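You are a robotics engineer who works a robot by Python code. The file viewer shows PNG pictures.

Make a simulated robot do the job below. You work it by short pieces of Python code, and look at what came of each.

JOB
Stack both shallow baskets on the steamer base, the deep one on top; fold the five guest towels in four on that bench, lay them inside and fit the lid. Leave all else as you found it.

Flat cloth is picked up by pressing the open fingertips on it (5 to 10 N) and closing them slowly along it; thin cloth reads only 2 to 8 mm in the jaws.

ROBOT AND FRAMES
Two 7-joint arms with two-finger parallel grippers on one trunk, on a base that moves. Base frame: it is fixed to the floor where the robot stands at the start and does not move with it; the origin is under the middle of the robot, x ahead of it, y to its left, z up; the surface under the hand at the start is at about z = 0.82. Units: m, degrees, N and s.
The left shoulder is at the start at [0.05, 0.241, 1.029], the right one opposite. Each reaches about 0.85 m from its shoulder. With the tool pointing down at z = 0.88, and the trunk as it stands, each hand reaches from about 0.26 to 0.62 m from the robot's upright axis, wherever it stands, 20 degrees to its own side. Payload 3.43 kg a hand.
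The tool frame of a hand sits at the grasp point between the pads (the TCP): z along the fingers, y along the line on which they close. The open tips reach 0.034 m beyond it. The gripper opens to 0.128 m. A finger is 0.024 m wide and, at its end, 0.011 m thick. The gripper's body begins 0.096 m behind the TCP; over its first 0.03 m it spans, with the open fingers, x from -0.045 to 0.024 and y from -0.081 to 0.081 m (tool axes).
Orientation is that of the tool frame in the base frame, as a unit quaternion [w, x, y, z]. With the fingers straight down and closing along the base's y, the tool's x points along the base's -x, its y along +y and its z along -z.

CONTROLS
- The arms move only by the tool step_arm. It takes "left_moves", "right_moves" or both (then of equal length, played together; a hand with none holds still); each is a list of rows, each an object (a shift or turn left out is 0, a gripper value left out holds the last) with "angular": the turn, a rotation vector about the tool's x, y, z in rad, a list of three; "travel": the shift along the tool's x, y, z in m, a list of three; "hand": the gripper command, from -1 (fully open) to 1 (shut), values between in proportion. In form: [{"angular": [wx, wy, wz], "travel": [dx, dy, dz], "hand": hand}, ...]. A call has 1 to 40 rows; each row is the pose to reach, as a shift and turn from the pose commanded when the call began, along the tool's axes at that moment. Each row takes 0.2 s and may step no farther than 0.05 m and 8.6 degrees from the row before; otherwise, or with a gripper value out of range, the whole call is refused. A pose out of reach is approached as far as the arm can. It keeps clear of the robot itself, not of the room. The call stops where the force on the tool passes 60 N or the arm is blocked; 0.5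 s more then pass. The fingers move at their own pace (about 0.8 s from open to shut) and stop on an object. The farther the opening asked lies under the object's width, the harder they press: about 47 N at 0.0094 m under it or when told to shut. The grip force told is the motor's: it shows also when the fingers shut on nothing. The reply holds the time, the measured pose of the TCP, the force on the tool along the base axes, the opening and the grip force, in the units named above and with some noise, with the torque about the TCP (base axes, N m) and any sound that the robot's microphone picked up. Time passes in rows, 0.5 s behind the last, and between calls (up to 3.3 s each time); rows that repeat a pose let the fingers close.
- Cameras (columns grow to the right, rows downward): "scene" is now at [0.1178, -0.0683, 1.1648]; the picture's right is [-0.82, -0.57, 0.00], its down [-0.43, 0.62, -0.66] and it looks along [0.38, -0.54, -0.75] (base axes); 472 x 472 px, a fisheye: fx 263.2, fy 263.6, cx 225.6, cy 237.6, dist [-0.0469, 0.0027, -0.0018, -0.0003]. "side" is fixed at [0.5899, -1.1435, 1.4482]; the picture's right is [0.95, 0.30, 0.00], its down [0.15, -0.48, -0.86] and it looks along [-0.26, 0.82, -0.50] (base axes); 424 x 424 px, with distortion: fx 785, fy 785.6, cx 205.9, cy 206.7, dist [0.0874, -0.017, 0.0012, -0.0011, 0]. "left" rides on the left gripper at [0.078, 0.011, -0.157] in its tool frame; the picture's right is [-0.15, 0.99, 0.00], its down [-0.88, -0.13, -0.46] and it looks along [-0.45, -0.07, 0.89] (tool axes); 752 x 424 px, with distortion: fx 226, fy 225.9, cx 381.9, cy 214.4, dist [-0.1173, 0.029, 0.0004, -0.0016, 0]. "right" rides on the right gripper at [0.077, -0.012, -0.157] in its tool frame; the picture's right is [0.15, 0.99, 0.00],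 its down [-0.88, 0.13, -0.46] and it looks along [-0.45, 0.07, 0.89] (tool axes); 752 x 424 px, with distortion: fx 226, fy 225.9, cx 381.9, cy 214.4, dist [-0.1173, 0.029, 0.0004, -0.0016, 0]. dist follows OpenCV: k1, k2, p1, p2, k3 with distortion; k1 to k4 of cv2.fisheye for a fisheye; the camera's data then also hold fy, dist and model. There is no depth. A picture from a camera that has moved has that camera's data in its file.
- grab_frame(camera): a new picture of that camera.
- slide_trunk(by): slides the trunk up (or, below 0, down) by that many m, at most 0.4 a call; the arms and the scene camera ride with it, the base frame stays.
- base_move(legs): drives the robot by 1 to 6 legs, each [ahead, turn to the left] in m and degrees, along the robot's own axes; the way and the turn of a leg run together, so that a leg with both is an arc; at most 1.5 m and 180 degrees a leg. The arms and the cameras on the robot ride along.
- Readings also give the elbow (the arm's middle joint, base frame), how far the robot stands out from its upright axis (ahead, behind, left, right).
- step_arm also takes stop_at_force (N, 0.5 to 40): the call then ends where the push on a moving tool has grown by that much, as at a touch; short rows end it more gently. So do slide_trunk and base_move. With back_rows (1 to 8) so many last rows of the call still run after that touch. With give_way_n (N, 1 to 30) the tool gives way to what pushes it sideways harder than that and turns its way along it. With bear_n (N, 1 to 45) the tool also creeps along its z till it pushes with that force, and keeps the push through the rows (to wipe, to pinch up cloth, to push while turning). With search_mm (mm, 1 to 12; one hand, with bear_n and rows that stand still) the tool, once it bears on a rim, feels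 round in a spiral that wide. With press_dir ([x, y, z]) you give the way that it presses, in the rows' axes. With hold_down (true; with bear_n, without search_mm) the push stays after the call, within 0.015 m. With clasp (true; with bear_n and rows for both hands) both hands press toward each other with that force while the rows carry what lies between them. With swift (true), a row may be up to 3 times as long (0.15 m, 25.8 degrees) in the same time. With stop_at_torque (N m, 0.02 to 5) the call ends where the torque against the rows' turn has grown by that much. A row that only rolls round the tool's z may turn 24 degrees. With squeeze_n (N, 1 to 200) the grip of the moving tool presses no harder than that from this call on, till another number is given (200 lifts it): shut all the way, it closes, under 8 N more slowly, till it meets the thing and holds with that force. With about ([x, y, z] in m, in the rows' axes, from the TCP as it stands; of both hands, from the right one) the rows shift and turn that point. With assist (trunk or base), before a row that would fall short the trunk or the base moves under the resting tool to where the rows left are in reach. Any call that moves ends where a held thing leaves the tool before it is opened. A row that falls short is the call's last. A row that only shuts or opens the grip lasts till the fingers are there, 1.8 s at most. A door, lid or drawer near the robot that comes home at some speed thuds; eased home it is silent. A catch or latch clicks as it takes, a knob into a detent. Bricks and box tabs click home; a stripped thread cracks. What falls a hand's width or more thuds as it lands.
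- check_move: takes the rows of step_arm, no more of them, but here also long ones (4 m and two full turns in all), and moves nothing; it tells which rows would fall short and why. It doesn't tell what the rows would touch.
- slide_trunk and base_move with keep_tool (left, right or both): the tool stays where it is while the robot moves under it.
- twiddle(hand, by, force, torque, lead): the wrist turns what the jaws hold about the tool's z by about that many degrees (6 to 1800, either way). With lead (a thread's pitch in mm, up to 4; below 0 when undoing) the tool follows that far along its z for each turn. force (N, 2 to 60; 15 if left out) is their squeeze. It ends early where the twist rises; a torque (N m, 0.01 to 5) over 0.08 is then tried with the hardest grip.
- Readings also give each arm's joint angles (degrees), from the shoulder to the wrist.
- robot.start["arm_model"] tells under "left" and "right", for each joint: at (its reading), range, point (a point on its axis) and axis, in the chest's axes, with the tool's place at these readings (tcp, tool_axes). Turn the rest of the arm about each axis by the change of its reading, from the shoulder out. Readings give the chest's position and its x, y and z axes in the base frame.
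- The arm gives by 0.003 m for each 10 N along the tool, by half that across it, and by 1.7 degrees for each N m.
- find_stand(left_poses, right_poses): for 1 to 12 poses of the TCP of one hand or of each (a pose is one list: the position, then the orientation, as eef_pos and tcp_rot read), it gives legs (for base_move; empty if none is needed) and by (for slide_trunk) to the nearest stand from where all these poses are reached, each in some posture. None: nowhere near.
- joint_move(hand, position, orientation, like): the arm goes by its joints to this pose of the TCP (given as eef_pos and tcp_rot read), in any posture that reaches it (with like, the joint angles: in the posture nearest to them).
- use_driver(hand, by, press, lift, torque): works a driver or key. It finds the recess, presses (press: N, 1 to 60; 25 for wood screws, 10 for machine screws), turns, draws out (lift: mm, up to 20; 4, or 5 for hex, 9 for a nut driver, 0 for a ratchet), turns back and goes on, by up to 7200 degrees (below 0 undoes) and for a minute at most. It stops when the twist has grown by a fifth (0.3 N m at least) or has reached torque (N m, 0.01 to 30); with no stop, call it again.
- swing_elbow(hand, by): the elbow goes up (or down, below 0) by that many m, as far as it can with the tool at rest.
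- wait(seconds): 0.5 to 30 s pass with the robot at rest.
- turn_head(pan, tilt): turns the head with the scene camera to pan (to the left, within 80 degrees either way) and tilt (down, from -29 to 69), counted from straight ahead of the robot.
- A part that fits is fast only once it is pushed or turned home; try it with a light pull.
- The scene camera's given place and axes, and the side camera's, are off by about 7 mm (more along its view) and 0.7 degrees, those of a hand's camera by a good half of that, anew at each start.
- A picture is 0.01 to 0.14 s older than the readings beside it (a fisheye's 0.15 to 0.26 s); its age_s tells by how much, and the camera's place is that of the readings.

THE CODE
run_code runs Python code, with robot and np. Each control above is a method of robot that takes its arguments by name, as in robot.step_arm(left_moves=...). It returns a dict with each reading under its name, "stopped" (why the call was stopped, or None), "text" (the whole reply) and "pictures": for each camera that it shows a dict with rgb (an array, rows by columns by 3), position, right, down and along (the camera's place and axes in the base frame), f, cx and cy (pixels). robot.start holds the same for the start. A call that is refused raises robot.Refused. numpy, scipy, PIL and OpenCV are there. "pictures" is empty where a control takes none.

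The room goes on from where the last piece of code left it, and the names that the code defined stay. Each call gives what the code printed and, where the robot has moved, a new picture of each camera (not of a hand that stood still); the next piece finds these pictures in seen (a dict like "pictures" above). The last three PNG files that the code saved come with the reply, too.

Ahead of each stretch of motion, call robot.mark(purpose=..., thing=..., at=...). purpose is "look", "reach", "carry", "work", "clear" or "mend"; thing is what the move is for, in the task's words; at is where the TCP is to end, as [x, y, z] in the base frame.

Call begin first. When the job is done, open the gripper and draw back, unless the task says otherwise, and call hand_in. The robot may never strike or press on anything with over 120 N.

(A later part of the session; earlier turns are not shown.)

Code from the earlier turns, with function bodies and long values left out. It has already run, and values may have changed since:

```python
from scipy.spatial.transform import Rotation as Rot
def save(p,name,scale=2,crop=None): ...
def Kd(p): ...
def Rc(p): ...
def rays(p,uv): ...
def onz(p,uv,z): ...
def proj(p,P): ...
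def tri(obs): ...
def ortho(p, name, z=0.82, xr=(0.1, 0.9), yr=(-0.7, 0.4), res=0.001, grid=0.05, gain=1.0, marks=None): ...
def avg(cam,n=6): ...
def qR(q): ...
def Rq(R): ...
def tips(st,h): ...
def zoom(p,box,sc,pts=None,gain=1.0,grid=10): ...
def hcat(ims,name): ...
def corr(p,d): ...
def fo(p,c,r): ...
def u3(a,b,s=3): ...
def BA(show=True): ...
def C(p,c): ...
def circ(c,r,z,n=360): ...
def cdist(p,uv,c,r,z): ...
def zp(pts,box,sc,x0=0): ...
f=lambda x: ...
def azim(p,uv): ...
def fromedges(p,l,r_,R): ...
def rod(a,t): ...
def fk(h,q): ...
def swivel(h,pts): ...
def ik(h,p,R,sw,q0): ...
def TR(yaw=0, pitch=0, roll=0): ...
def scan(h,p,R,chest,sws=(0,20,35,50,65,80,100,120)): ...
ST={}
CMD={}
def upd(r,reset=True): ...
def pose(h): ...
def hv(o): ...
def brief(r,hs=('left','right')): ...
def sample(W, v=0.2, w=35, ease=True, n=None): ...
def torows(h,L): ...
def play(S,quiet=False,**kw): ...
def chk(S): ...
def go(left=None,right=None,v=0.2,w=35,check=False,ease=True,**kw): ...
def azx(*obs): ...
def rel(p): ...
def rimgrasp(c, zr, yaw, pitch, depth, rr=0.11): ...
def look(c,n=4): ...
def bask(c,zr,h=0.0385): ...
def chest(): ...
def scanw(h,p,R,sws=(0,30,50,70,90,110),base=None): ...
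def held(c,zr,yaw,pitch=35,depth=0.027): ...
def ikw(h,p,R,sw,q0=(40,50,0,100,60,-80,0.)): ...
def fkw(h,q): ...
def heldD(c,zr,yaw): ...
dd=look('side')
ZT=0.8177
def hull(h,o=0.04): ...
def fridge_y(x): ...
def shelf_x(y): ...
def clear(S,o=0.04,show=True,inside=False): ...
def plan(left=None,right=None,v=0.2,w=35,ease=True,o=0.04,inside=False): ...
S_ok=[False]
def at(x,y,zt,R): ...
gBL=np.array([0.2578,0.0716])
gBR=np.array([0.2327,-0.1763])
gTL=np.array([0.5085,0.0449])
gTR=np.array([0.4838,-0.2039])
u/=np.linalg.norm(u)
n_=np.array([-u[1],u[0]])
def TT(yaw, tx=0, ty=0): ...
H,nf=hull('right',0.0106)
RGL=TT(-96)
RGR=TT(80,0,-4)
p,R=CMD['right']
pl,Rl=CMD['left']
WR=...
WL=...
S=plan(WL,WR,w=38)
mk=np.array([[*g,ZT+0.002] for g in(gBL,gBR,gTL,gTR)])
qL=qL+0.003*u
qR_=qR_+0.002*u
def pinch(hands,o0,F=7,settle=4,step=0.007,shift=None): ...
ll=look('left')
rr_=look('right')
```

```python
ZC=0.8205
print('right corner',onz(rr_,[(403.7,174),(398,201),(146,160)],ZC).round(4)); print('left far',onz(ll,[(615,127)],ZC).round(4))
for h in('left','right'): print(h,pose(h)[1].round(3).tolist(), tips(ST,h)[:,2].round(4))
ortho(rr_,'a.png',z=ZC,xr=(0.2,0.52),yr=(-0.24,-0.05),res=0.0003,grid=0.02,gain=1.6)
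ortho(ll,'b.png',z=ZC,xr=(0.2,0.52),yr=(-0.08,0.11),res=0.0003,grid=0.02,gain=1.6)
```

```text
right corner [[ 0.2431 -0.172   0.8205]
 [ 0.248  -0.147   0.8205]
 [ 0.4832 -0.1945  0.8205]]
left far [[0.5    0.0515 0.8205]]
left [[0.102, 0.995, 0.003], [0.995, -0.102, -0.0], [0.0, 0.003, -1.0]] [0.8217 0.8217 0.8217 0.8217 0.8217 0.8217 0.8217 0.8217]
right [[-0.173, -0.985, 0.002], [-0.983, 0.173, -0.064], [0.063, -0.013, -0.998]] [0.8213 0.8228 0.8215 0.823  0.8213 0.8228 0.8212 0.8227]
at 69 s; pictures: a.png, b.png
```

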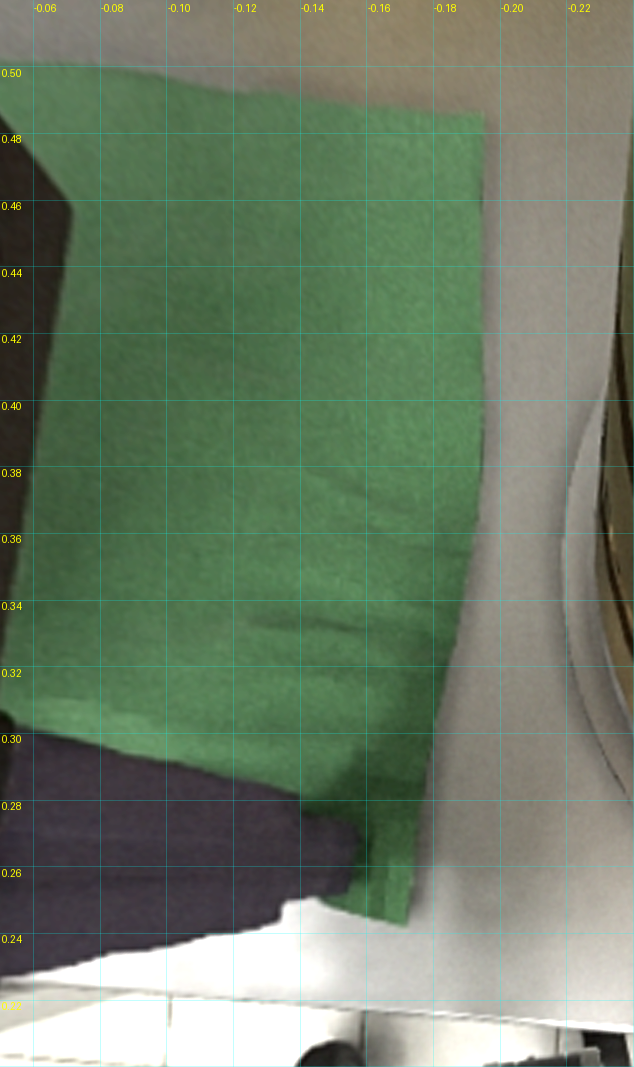

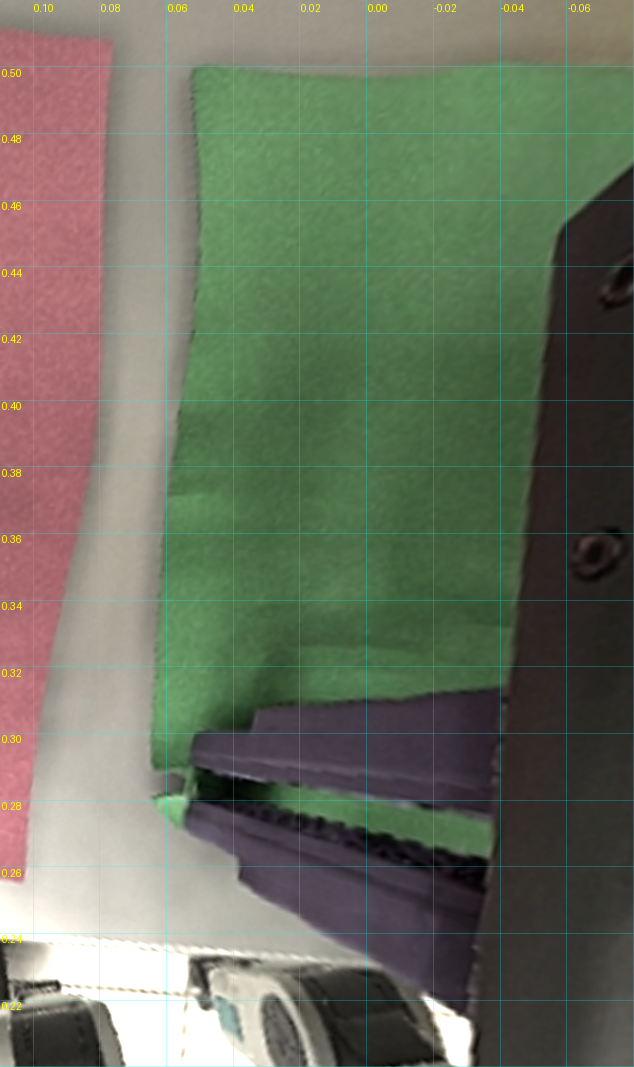

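```python
RGR=TT(82); qR_=np.array([0.278,-0.149]); p,R=CMD['right']
robot.mark(purpose="mend",thing="green guest towel, right near corner again",at=[*qR_.tolist(),0.856])
S=plan(None,[(p+[0,0,0.012],R),(*at(*qR_,ZT+0.016,RGR),0.040),at(*qR_,ZT+0.012,RGR),at(*qR_,ZT+0.005,RGR)],v=[0.05,0.04,0.02,0.03])
r=play(S,quiet=True)
r=pinch(('right',),0.040,F=8,settle=3)
rr_=look('right'); zoom(rr_,(290,110,480,280),5,None,1.5,0).save('a.png')
```

```text
clear: {'r.stack': '0.005@7', 'r.tips': '0.005@7'} hands 0.080@1
check: 7 rows; every row is in reach
t 73.6 stopped: None chest [-0.0454, -0.0898, 1.2249] [-0.0446, -0.0906, 9.0]
  right [0.2778, -0.1481, 0.8556] F [0.6, 1.5, 5.8] T [-0.22, 0.03, 0.07] open 0.0 36.2 q [69.7, 35.3, -97.2, 123.9, 65.6, -83.8, 17.2] E [0.309, -0.445, 1.131]
  > left_mean force: [-1.56, -0.09, 6.74]
  > right_mean force: [0.73, 0.62, 7.71]
  > right joints allow a turn about the tool's z of: [170.0, -200.0]
at 74 s; pictures: scene, right, side, a.png
```

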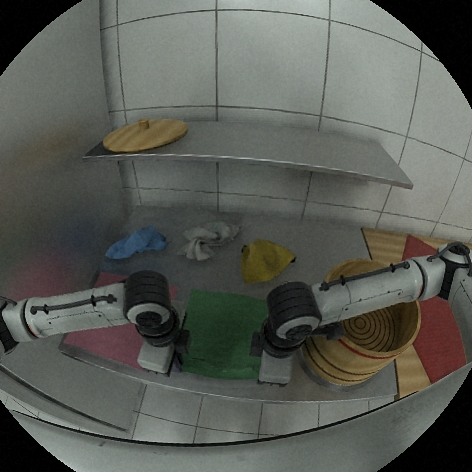

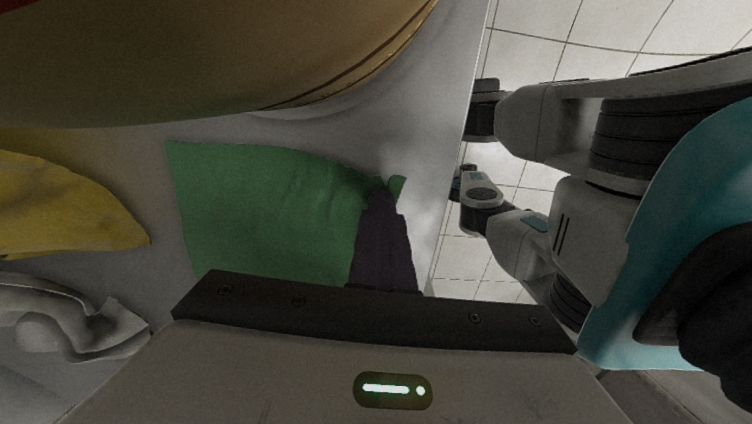

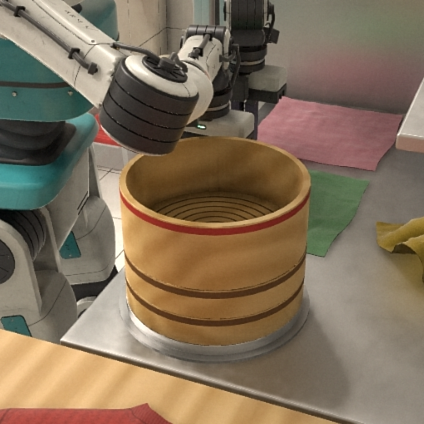

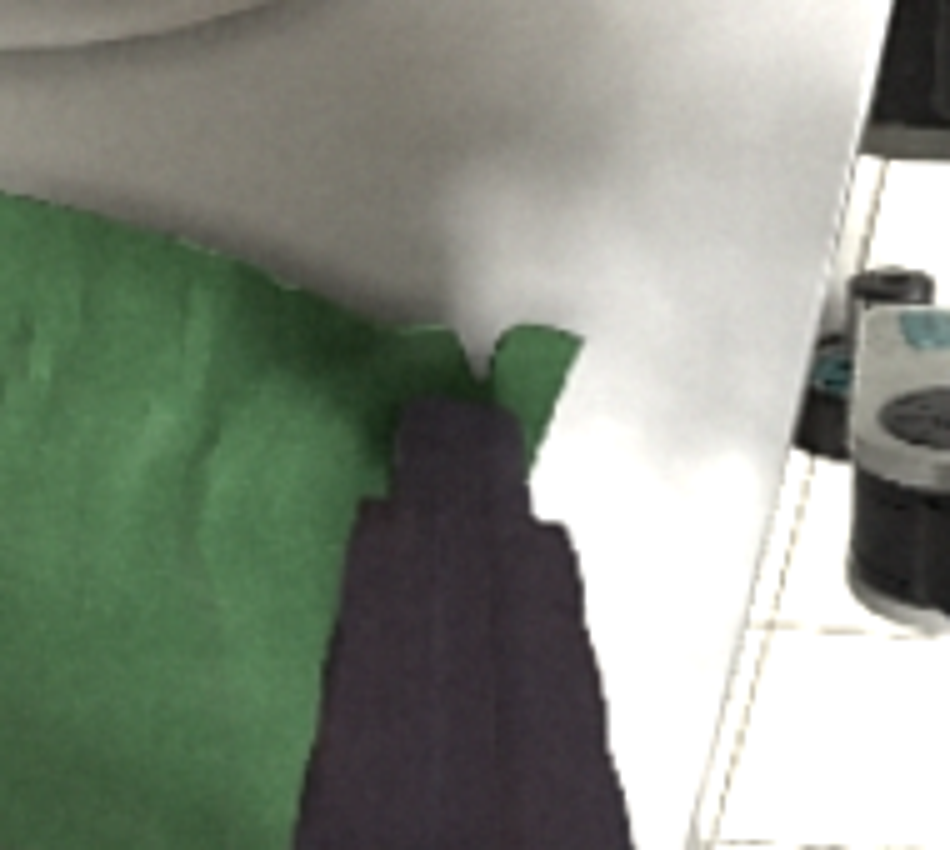

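```python
print(ST['left_opening'],ST['left_finger_force'])
ll=look('left'); fR=onz(rr_,[(167,141)],ZC)[0][:2]; print(fR); 
pl=pose('left')[0]; pr=pose('right')[0]
u=np.array([0.996,-0.09]); u3_=np.array([*u,0])
RGL=TT(-96); RGR2=TT(82,0,-6)
def tp(h): p,R=pose(h); return p+0.034*R[:,2]
tl=tp('left'); tr=tp('right')
WL=[at(*(tl+u3_*0.008+[0,0,0.03]),RGL),at(*(tl+u3_*0.04+[0,0,0.062]),RGL),at(*(tl+u3_*0.085+[0,0,0.075]),RGL)]
WR=[at(*(tr+u3_*0.008+[0,0,0.03]),RGR),at(*(tr+u3_*0.04+[0,0,0.062]),RGR),at(*(tr+u3_*0.085+[0,0,0.075]),RGR2)]
S=plan(WL,WR,v=0.1,o=0.005)
robot.mark(purpose="work",thing="green guest towel, first fold",at=(pr+u3_*0.17).tolist())
if S_ok[0]: r=play(S)
ll=look('left'); rr_=look('right'); ss=look('scene')
hcat([zoom(ll,(250,60,560,280),2.5,None,1.5,0),zoom(rr_,(200,60,510,280),2.5,None,1.5,0)],'a.png')
zoom(ss,(130,230,330,410),5,None,1.5,0).save('b.png')
```

```text
0.0076 26.7
[ 0.46739466 -0.20348822]
clear: {'l.tips': '0.013@1', 'l.elbowworst': '0.027@2', 'r.stack': '0.013@1', 'r.tips': '0.013@1'} hands 0.067@8
check: 8 rows; every row is in reach
  ! left off by 0.0898 0.3
  ! right off by 0.0883 5.8
t 74.4 stopped: stopped in row 3 (left hand): the held thing left the tool; the commanded pose is now the measured one chest [-0.0444, -0.0898, 1.2248] [-0.0446, -0.0906, 9.0]
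  left [0.2919, 0.0422, 0.8844] F [-1.3, -0.6, 0.2] T [0.2, -0.23, -0.08] open 0.0 36.1 q [58.9, 28.7, -77.1, 115.9, 64.2, -98.7, -22.8] E [0.19, 0.323, 1.083]
  right [0.2873, -0.1494, 0.8841] F [0.4, -1.0, -2.9] T [0.22, -0.3, -0.09] open 0.0 36.2 q [72.7, 35.8, -94.1, 124.7, 70.4, -86.8, 16.9] E [0.314, -0.446, 1.145]
  > left joints allow a turn about the tool's z of: [150.0, -200.0]
  > right joints allow a turn about the tool's z of: [170.0, -190.0]
  > stopped in row 3 (left hand): the held thing left the tool; the commanded pose is now the measured one
at 74 s; pictures: scene, right, left, side, a.png, b.png
```

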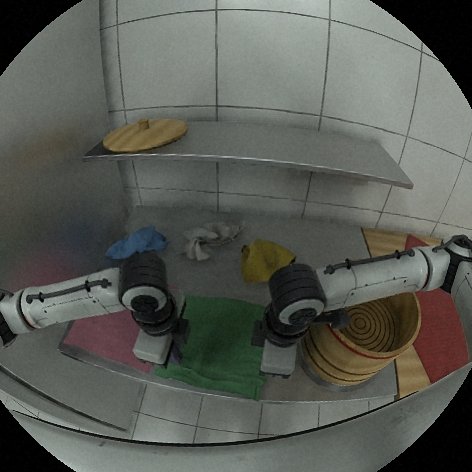

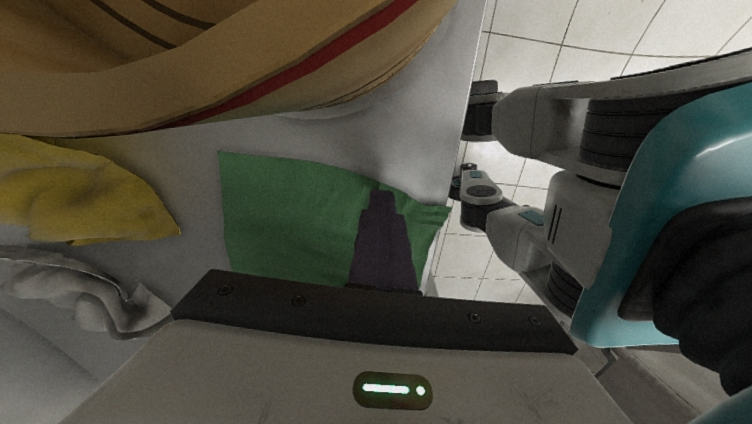

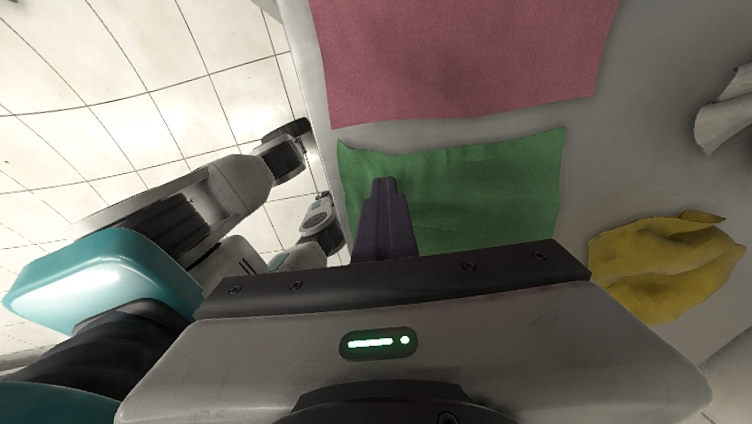

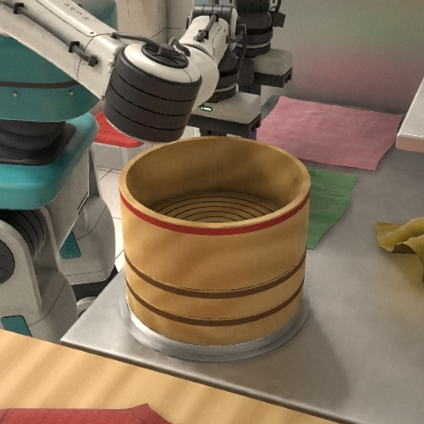

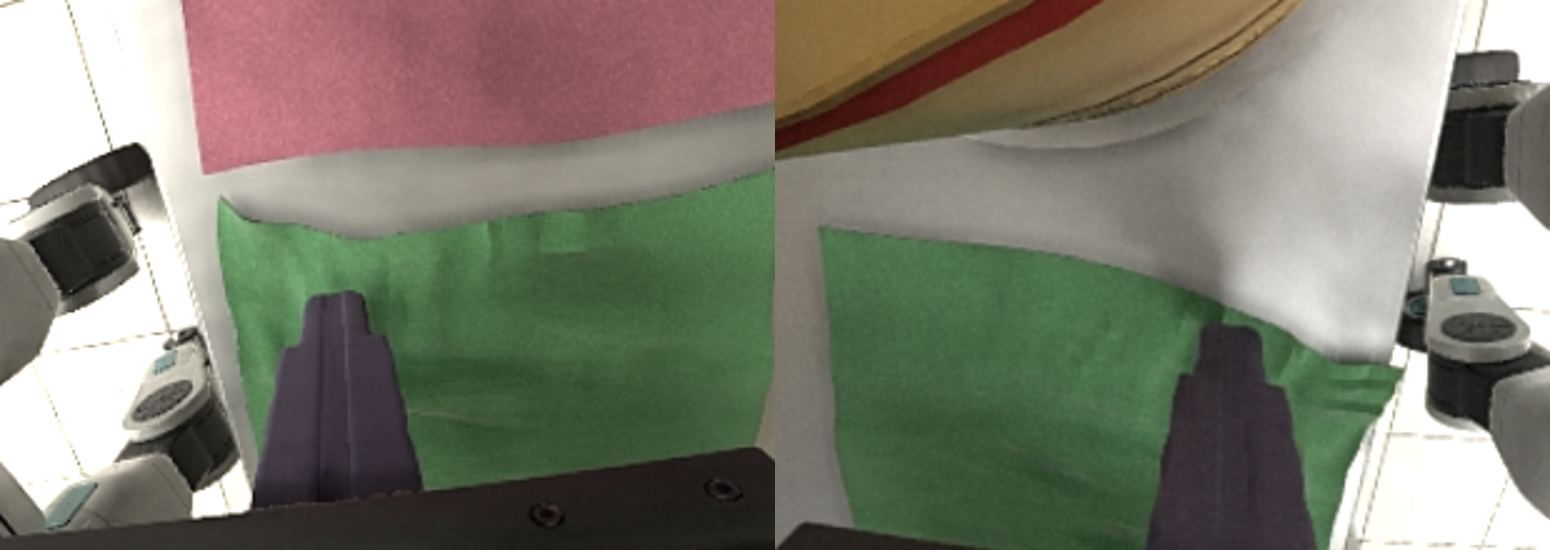

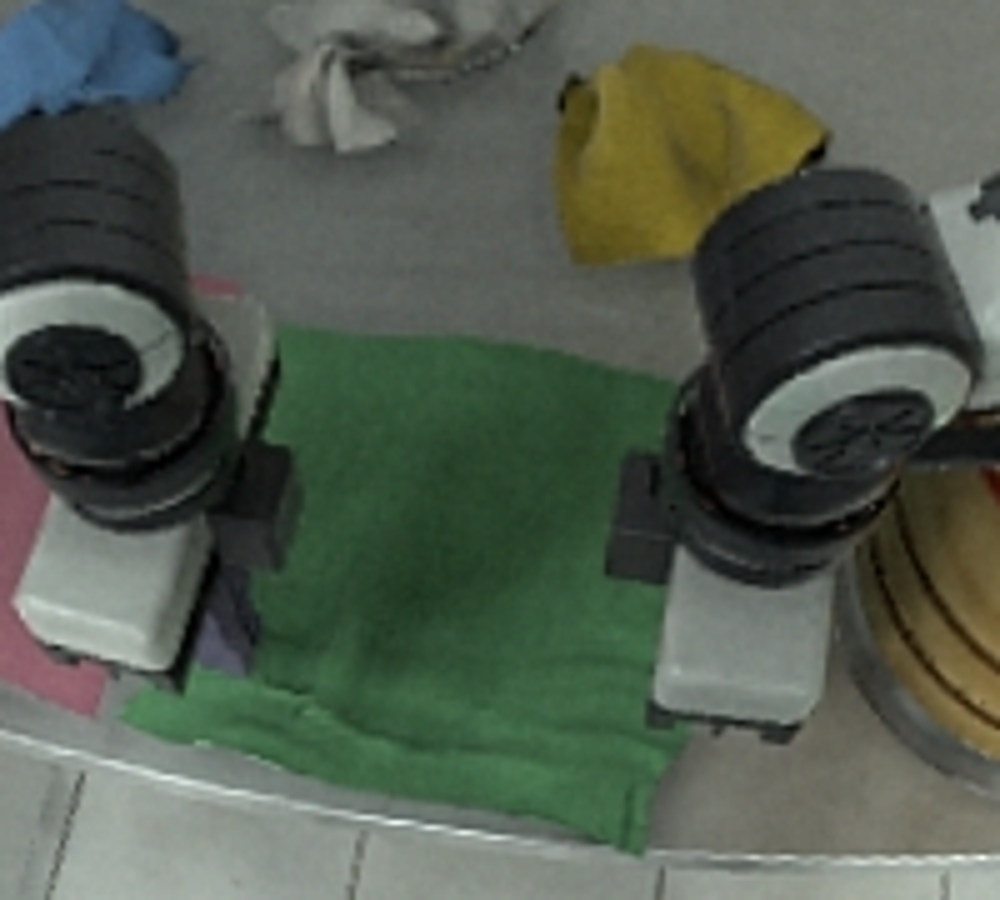

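```python
ll=look('left',8); rr_=look('right',8); ss=look('scene',8)
hcat([zoom(rr_,(0,110,240,370),3.5,None,2.0,0),zoom(ll,(570,60,752,340),3.3,None,1.7,0)],'a.png')
hcat([ortho(ll,None,z=ZC,xr=(0.2,0.53),yr=(-0.08,0.11),res=0.0003,grid=0.02,gain=1.6),ortho(rr_,None,z=ZC,xr=(0.2,0.53),yr=(-0.24,-0.05),res=0.0003,grid=0.02,gain=1.6)],'b.png')
ortho(ss,'c.png',z=ZC,xr=(0.18,0.55),yr=(-0.25,0.15),res=0.0004,grid=0.02,gain=1.6)
```

```text
at 74 s; pictures: a.png, b.png, c.png
```

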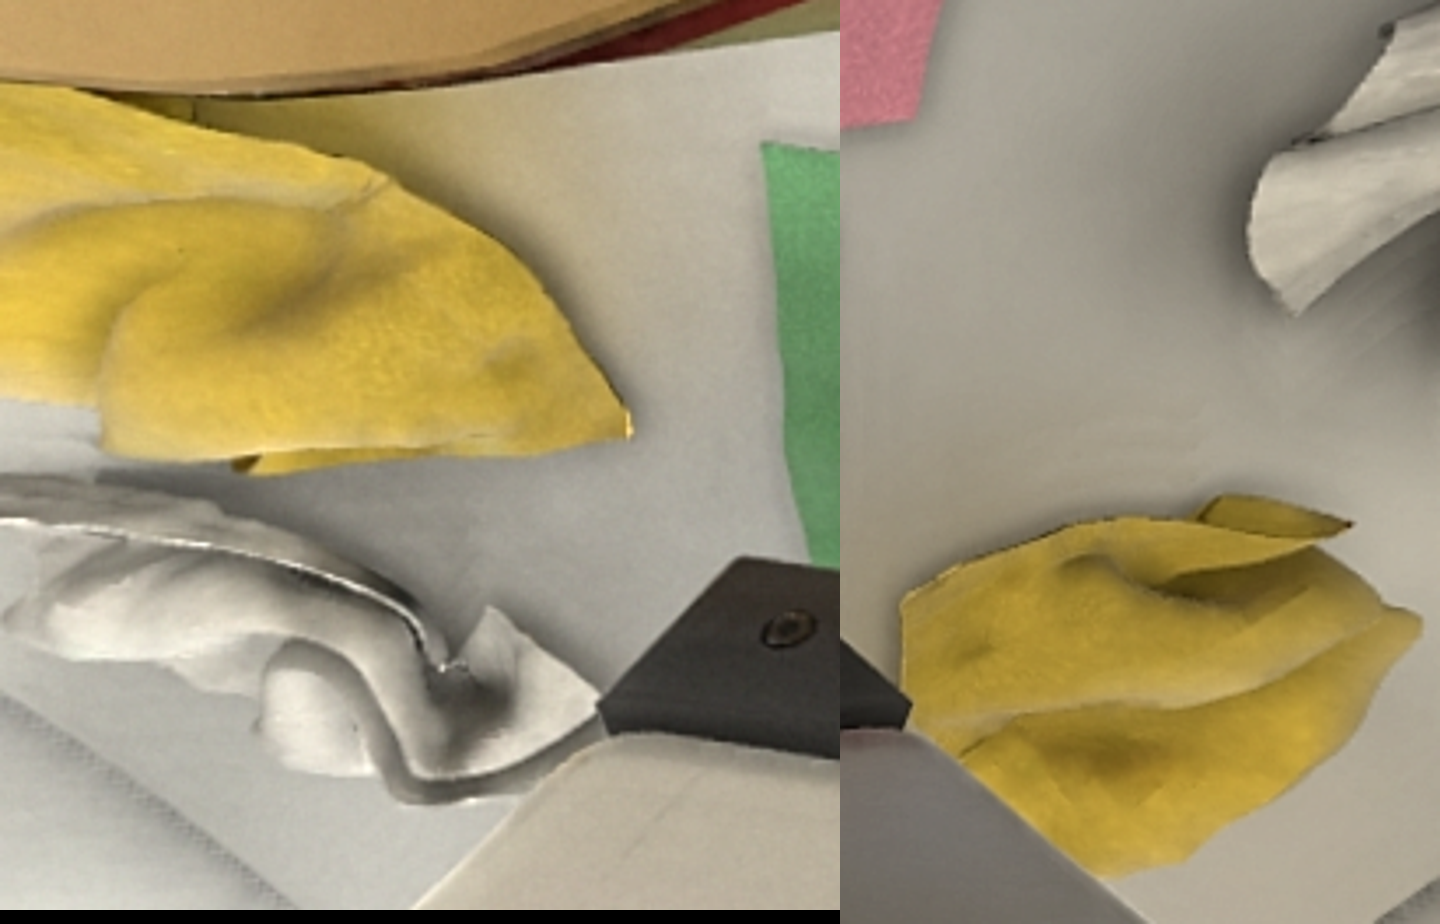

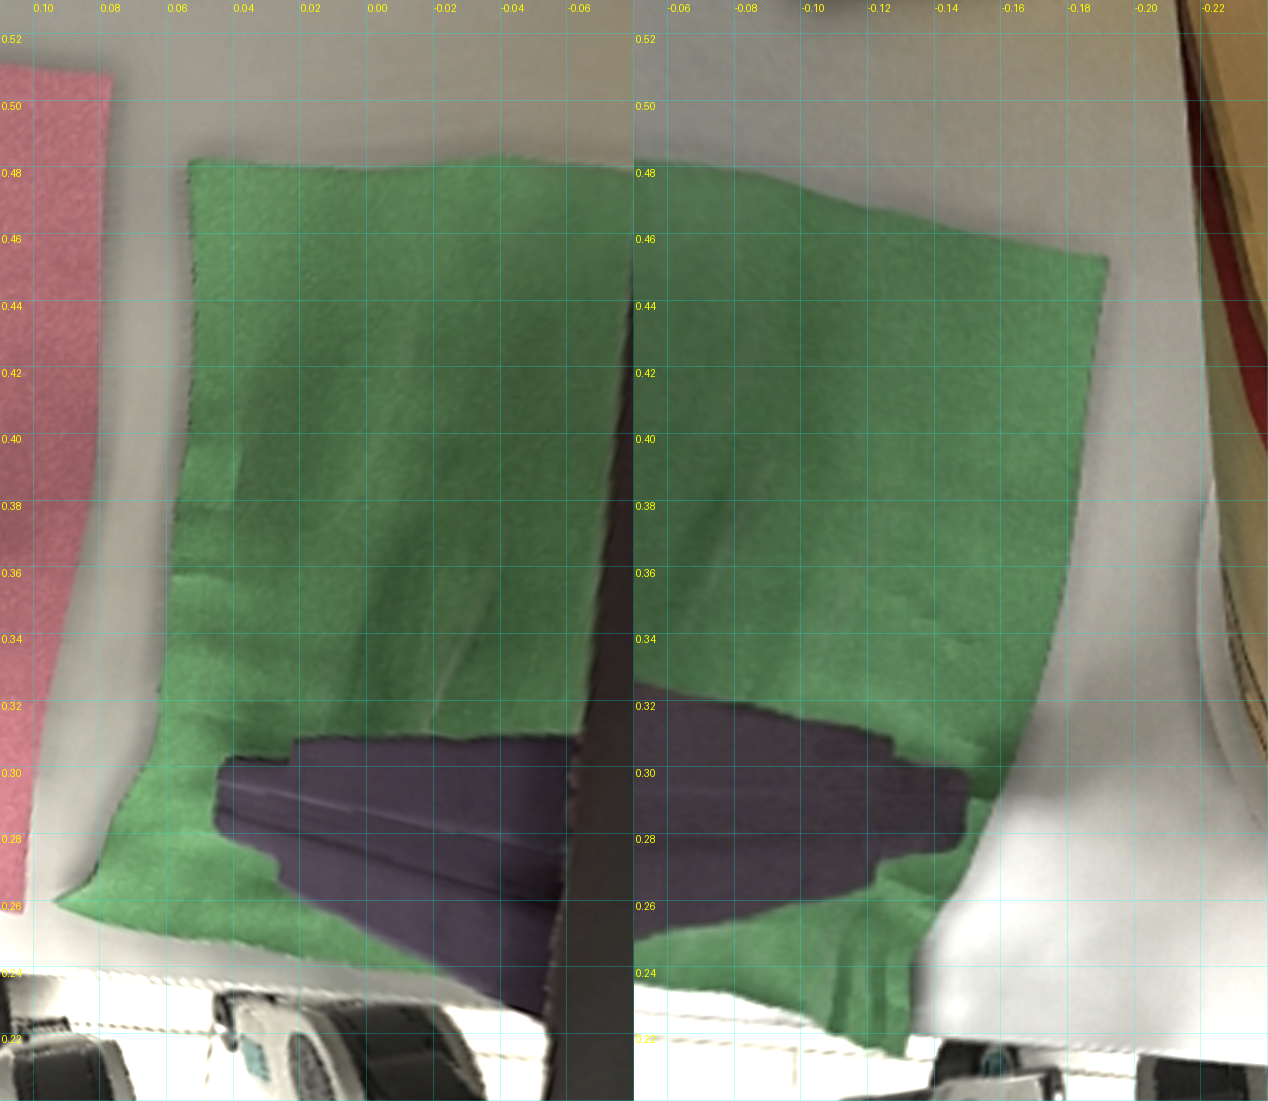

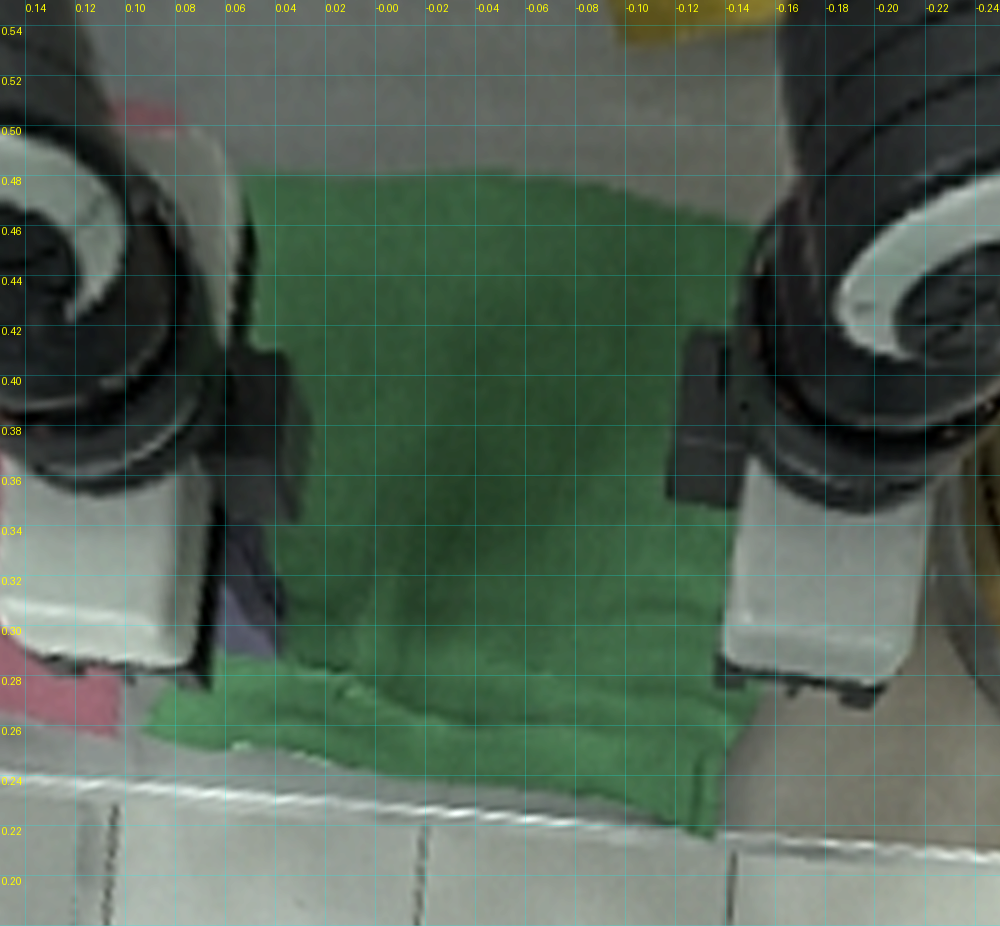

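```python
qL=np.array([0.293,0.043]); qR_=np.array([0.269,-0.123]); RGL=TT(-98); RGR=TT(75)
robot.mark(purpose="mend",thing="green guest towel, near corners with a wider bite",at=[*qR_.tolist(),0.856])
o=0.062
S=plan([(*at(*qL,ZT+0.028,RGL),o),at(*qL,ZT+0.005,RGL)],[(*at(*qR_,ZT+0.028,RGR),o),at(*qR_,ZT+0.005,RGR)],v=[0.045,0.05],o=o)
r=play(S,quiet=True)
r=pinch(('left','right'),o,F=6,settle=3,step=0.005)
ll=look('left'); rr_=look('right'); ss=look('scene')
hcat([zoom(ll,(290,110,480,280),4,None,1.5,0),zoom(rr_,(290,110,480,280),4,None,1.5,0)],'a.png')
zoom(ss,(130,270,330,410),6,None,1.6,0).save('b.png')
```

```text
clear: {'l.tips': '0.005@7', 'l.elbowworst': '0.026@2', 'r.stack': '0.020@7', 'r.tips': '0.005@7'} hands 0.068@7
check: 7 rows; every row is in reach
t 95.9 stopped: None chest [-0.0453, -0.0899, 1.2249] [-0.0446, -0.0906, 9.0]
  left [0.2924, 0.0424, 0.8557] F [-0.7, 0.1, 7.3] T [-0.04, 0.03, -0.1] open 0.0039 8.6 q [56.6, 28.8, -79.4, 113.5, 60.7, -95.3, -26.1] E [0.183, 0.322, 1.073]
  right [0.2684, -0.1226, 0.8556] F [-0.4, 0.0, 4.5] T [0.12, -0.3, -0.01] open 0.0032 13.2 q [67.9, 29.9, -95.6, 122.0, 65.0, -86.5, 27.2] E [0.316, -0.418, 1.118]
  > left_mean force: [-0.65, -0.05, 5.92]
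  > right_mean force: [-0.14, -0.36, 5.94]
  > left joints allow a turn about the tool's z of: [150.0, -210.0]
  > right joints allow a turn about the tool's z of: [160.0, -210.0]
at 96 s; pictures: scene, right, left, side, a.png, b.png
```

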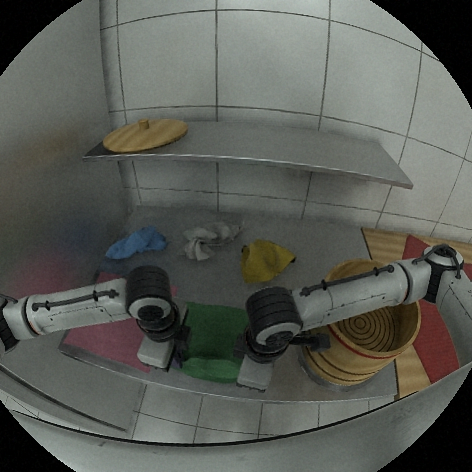

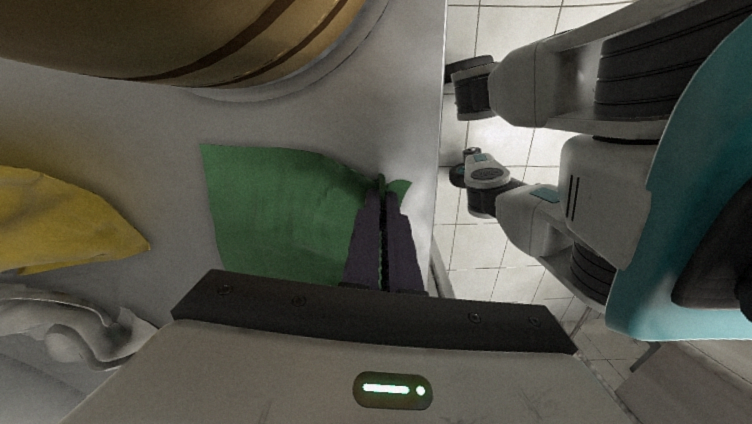

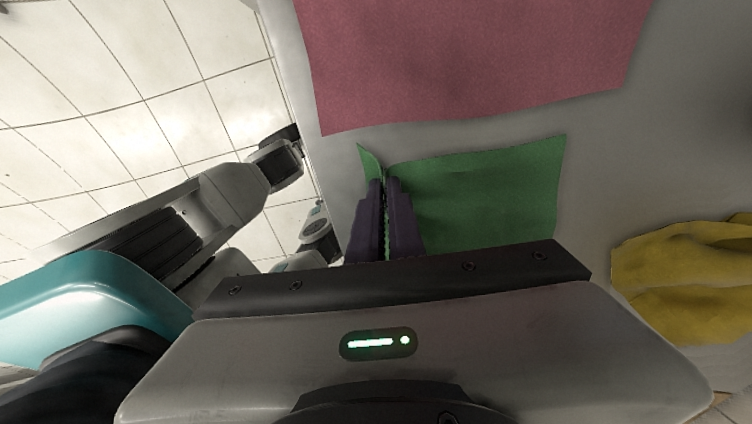

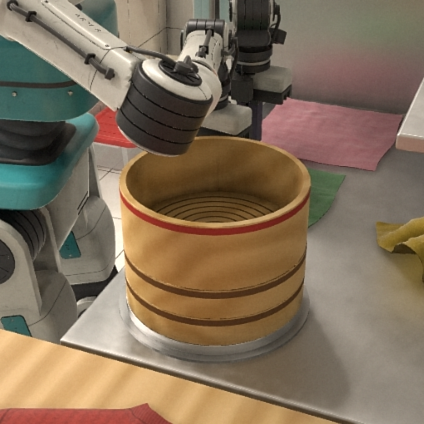

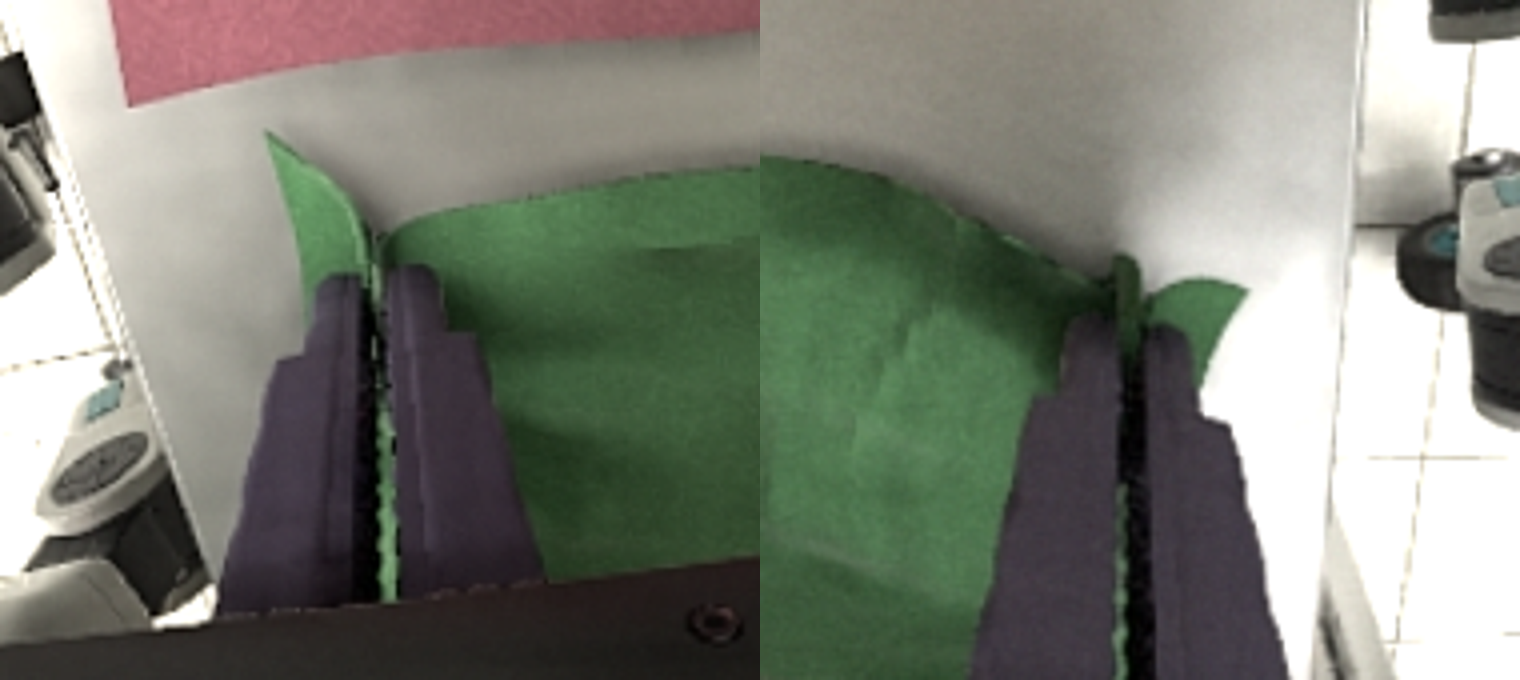

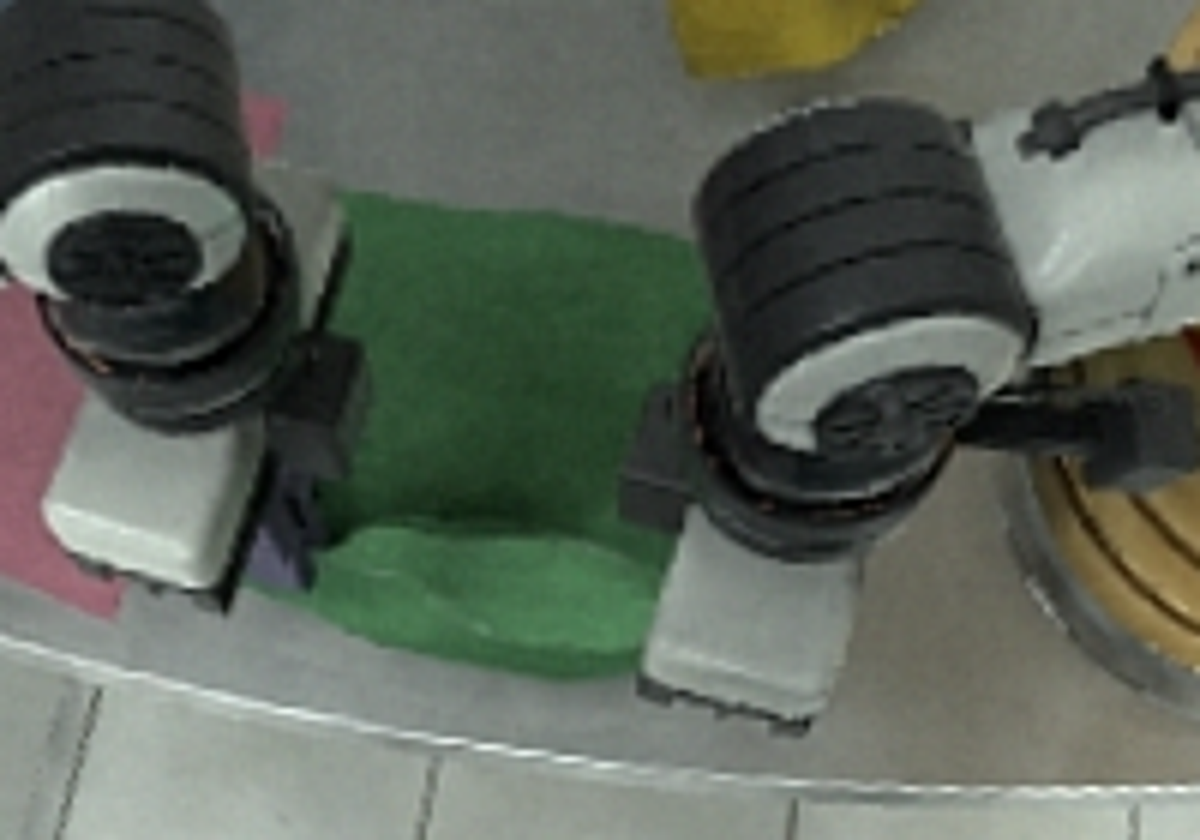

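```python
print('far corners',onz(ll,[(566,133)],ZC).round(4),onz(rr_,[(199,143)],ZC).round(4))
tl=tp('left'); tr=tp('right')
WL=[at(tl[0]+0.003,tl[1],ZT+0.03,RGL),at(0.325,0.04,ZT+0.12,TT(-97,6)),at(0.365,0.034,ZT+0.215,TT(-95,12))]
WR=[at(tr[0]+0.004,tr[1],ZT+0.03,RGR),at(0.305,-0.13,ZT+0.12,TT(80,6)),at(0.349,-0.143,ZT+0.215,TT(85,12))]
S=plan(WL,WR,v=[0.05,0.11,0.11],o=0.005)
robot.mark(purpose="work",thing="green guest towel, lift for the first fold",at=WR[-1][0].tolist())
if S_ok[0]: r=play(S)
def shots(box=(130,200,330,410),sc=5,gain=1.6,hands=True):
    global ll,rr_,ss,dd
    ll=look('left'); rr_=look('right'); ss=look('scene'); dd=look('side',2)
    if hands: hcat([zoom(ll,(230,40,560,290),2.4,None,1.5,0),zoom(rr_,(200,40,530,290),2.4,None,1.5,0)],'a.png')
    zoom(ss,box,sc,None,gain,0).save('b.png')
shots()
```

```text
far corners [[0.4624 0.0498 0.8205]] [[ 0.4198 -0.1945  0.8205]]
clear: {'l.tips': '0.006@1', 'l.elbowworst': '0.024@6', 'r.stack': '0.020@1', 'r.tips': '0.006@1'} hands 0.067@3
check: 13 rows; every row is in reach
t 99.0 stopped: None chest [-0.0448, -0.0899, 1.2224] [-0.0446, -0.0906, 9.0]
  left [0.3586, 0.0344, 1.0652] F [-2.3, -1.8, -1.1] T [0.16, -0.36, -0.16] open 0.0039 8.6 q [90.4, 26.2, -76.4, 112.7, 84.3, -100.2, -18.7] E [0.235, 0.317, 1.229]
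  right [0.3415, -0.1439, 1.0637] F [-0.8, 0.3, -2.4] T [0.34, -0.34, 0.21] open 0.0032 12.7 q [95.8, 34.6, -80.8, 125.2, 89.2, -99.4, 13.5] E [0.326, -0.439, 1.252]
  > left joints allow a turn about the tool's z of: [150.0, -190.0]
  > right joints allow a turn about the tool's z of: [160.0, -180.0]
at 100 s; pictures: scene, right, left, side, a.png, b.png
```

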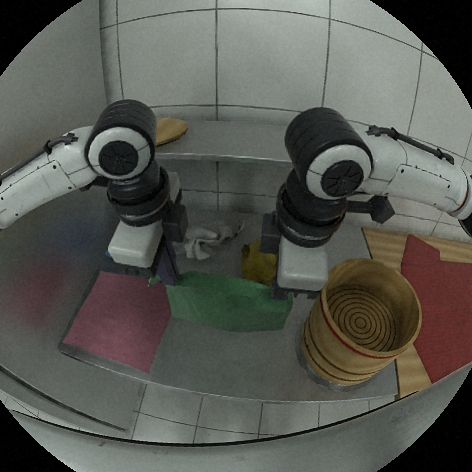

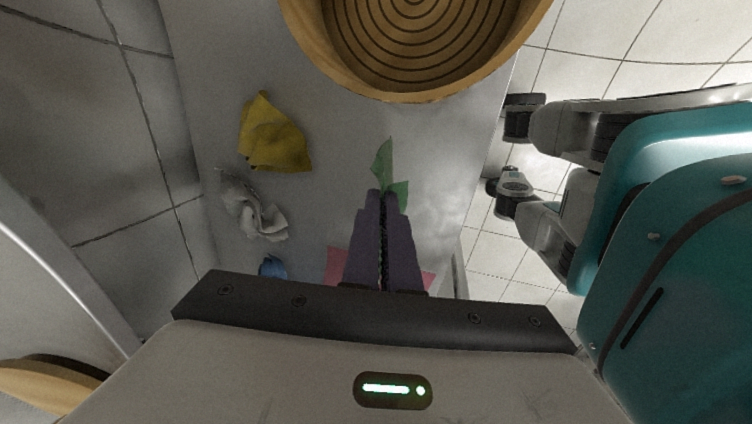

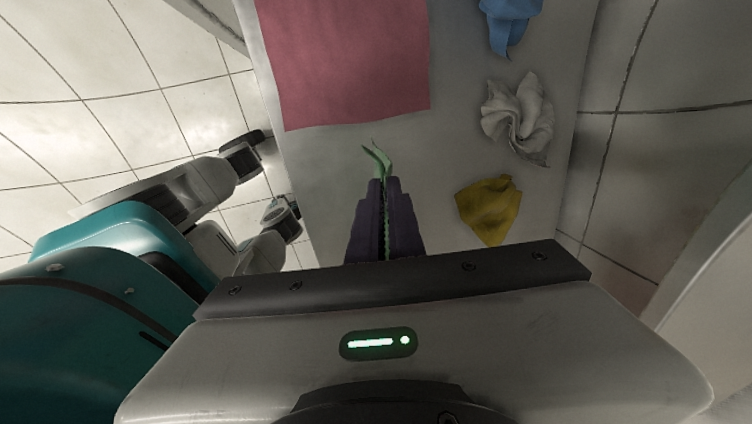

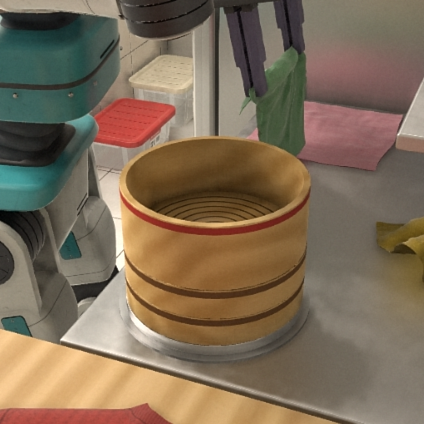

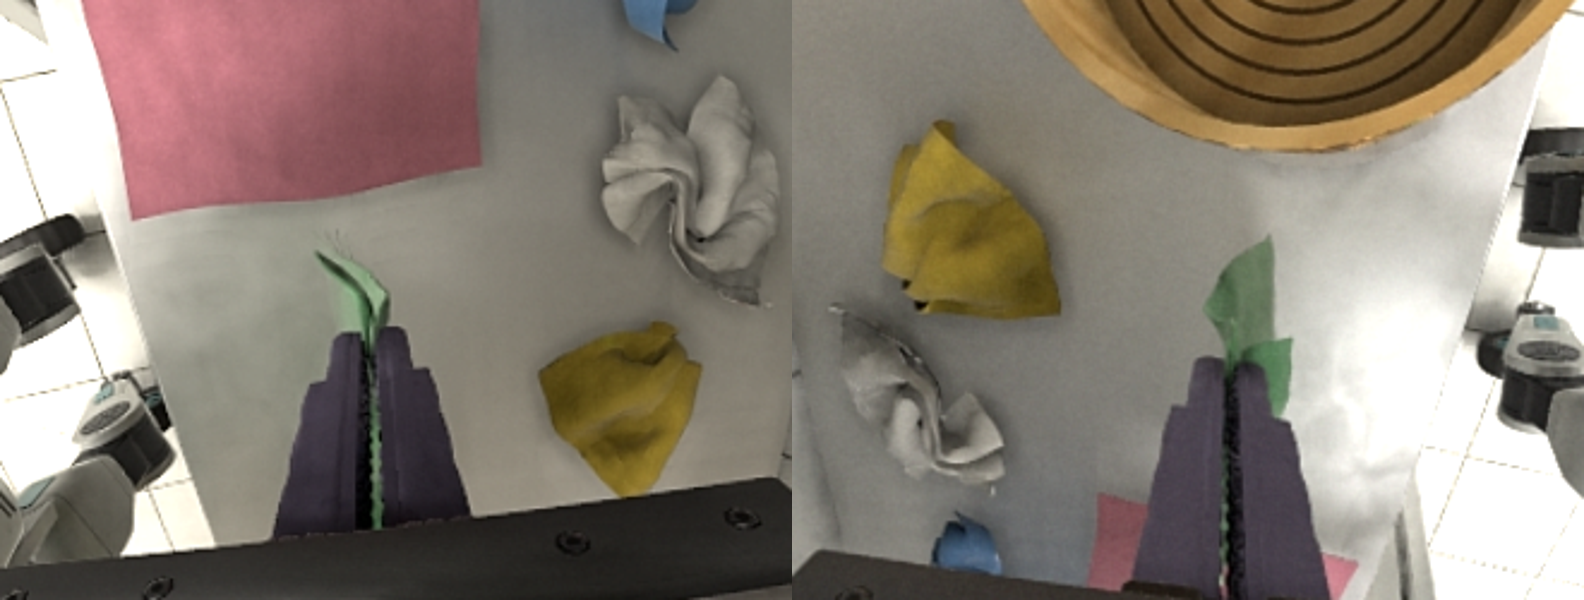

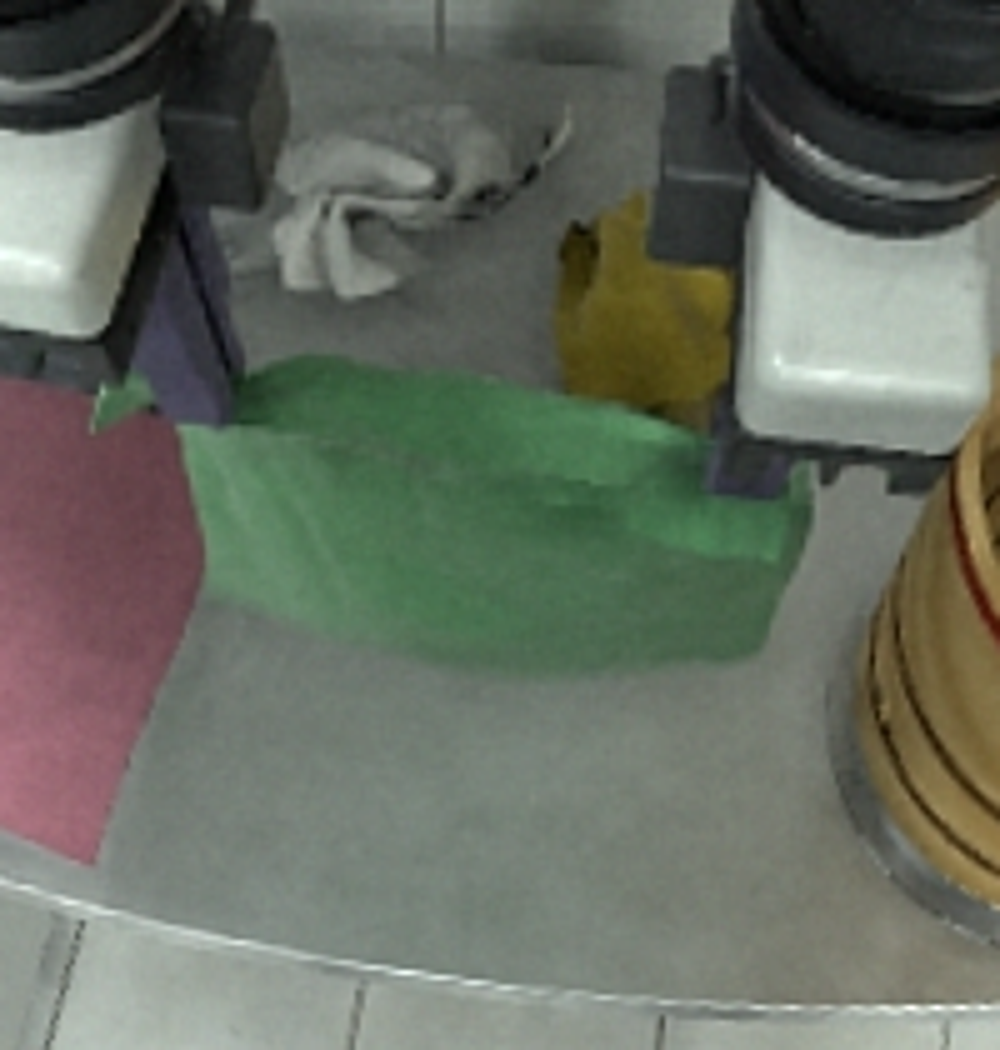

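```python
LLa,RRa,SSa=ll,rr_,ss
print('BR',tri([(rr_,(391.2,136)),(ss,(281.4,331.4))])); print('BL',tri([(ll,(373.5,137)),(ss,(171,319.4))]))
print('flapL',tri([(ll,(361.5,144)),(ss,(148.6,286.8))]),'flapR',tri([(rr_,(408,181)),(ss,(286.5,312))]))
print(tp('left'),tp('right'))
hcat([zoom(dd,(220,20,330,180),6,None,1.2),zoom(ll,(345,120,410,190),10,None,1.4)],'a.png')
hcat([zoom(ll,(440,0,570,260),4.5,None,1.6,0),zoom(rr_,(200,70,330,300),4.5,None,1.6,0)],'c.png')
```

```text
BR (array([ 0.37229403, -0.18023737,  0.85156917]), [0.003297272729805587, 0.0032972727298056018])
BL (array([0.3886237 , 0.06340474, 0.85302118]), [0.005553060435928419, 0.005553060435928386])
flapL (array([0.35856243, 0.07667197, 1.01071084]), [0.0005123018832076477, 0.0005123018832076215]) flapR (array([ 0.32767494, -0.15948583,  1.00671268]), [0.002180074568243841, 0.0021800745682438324])
[0.36540653 0.03447807 1.03188836] [ 0.34858352 -0.14392034  1.03044608]
at 100 s; pictures: a.png, c.png
```

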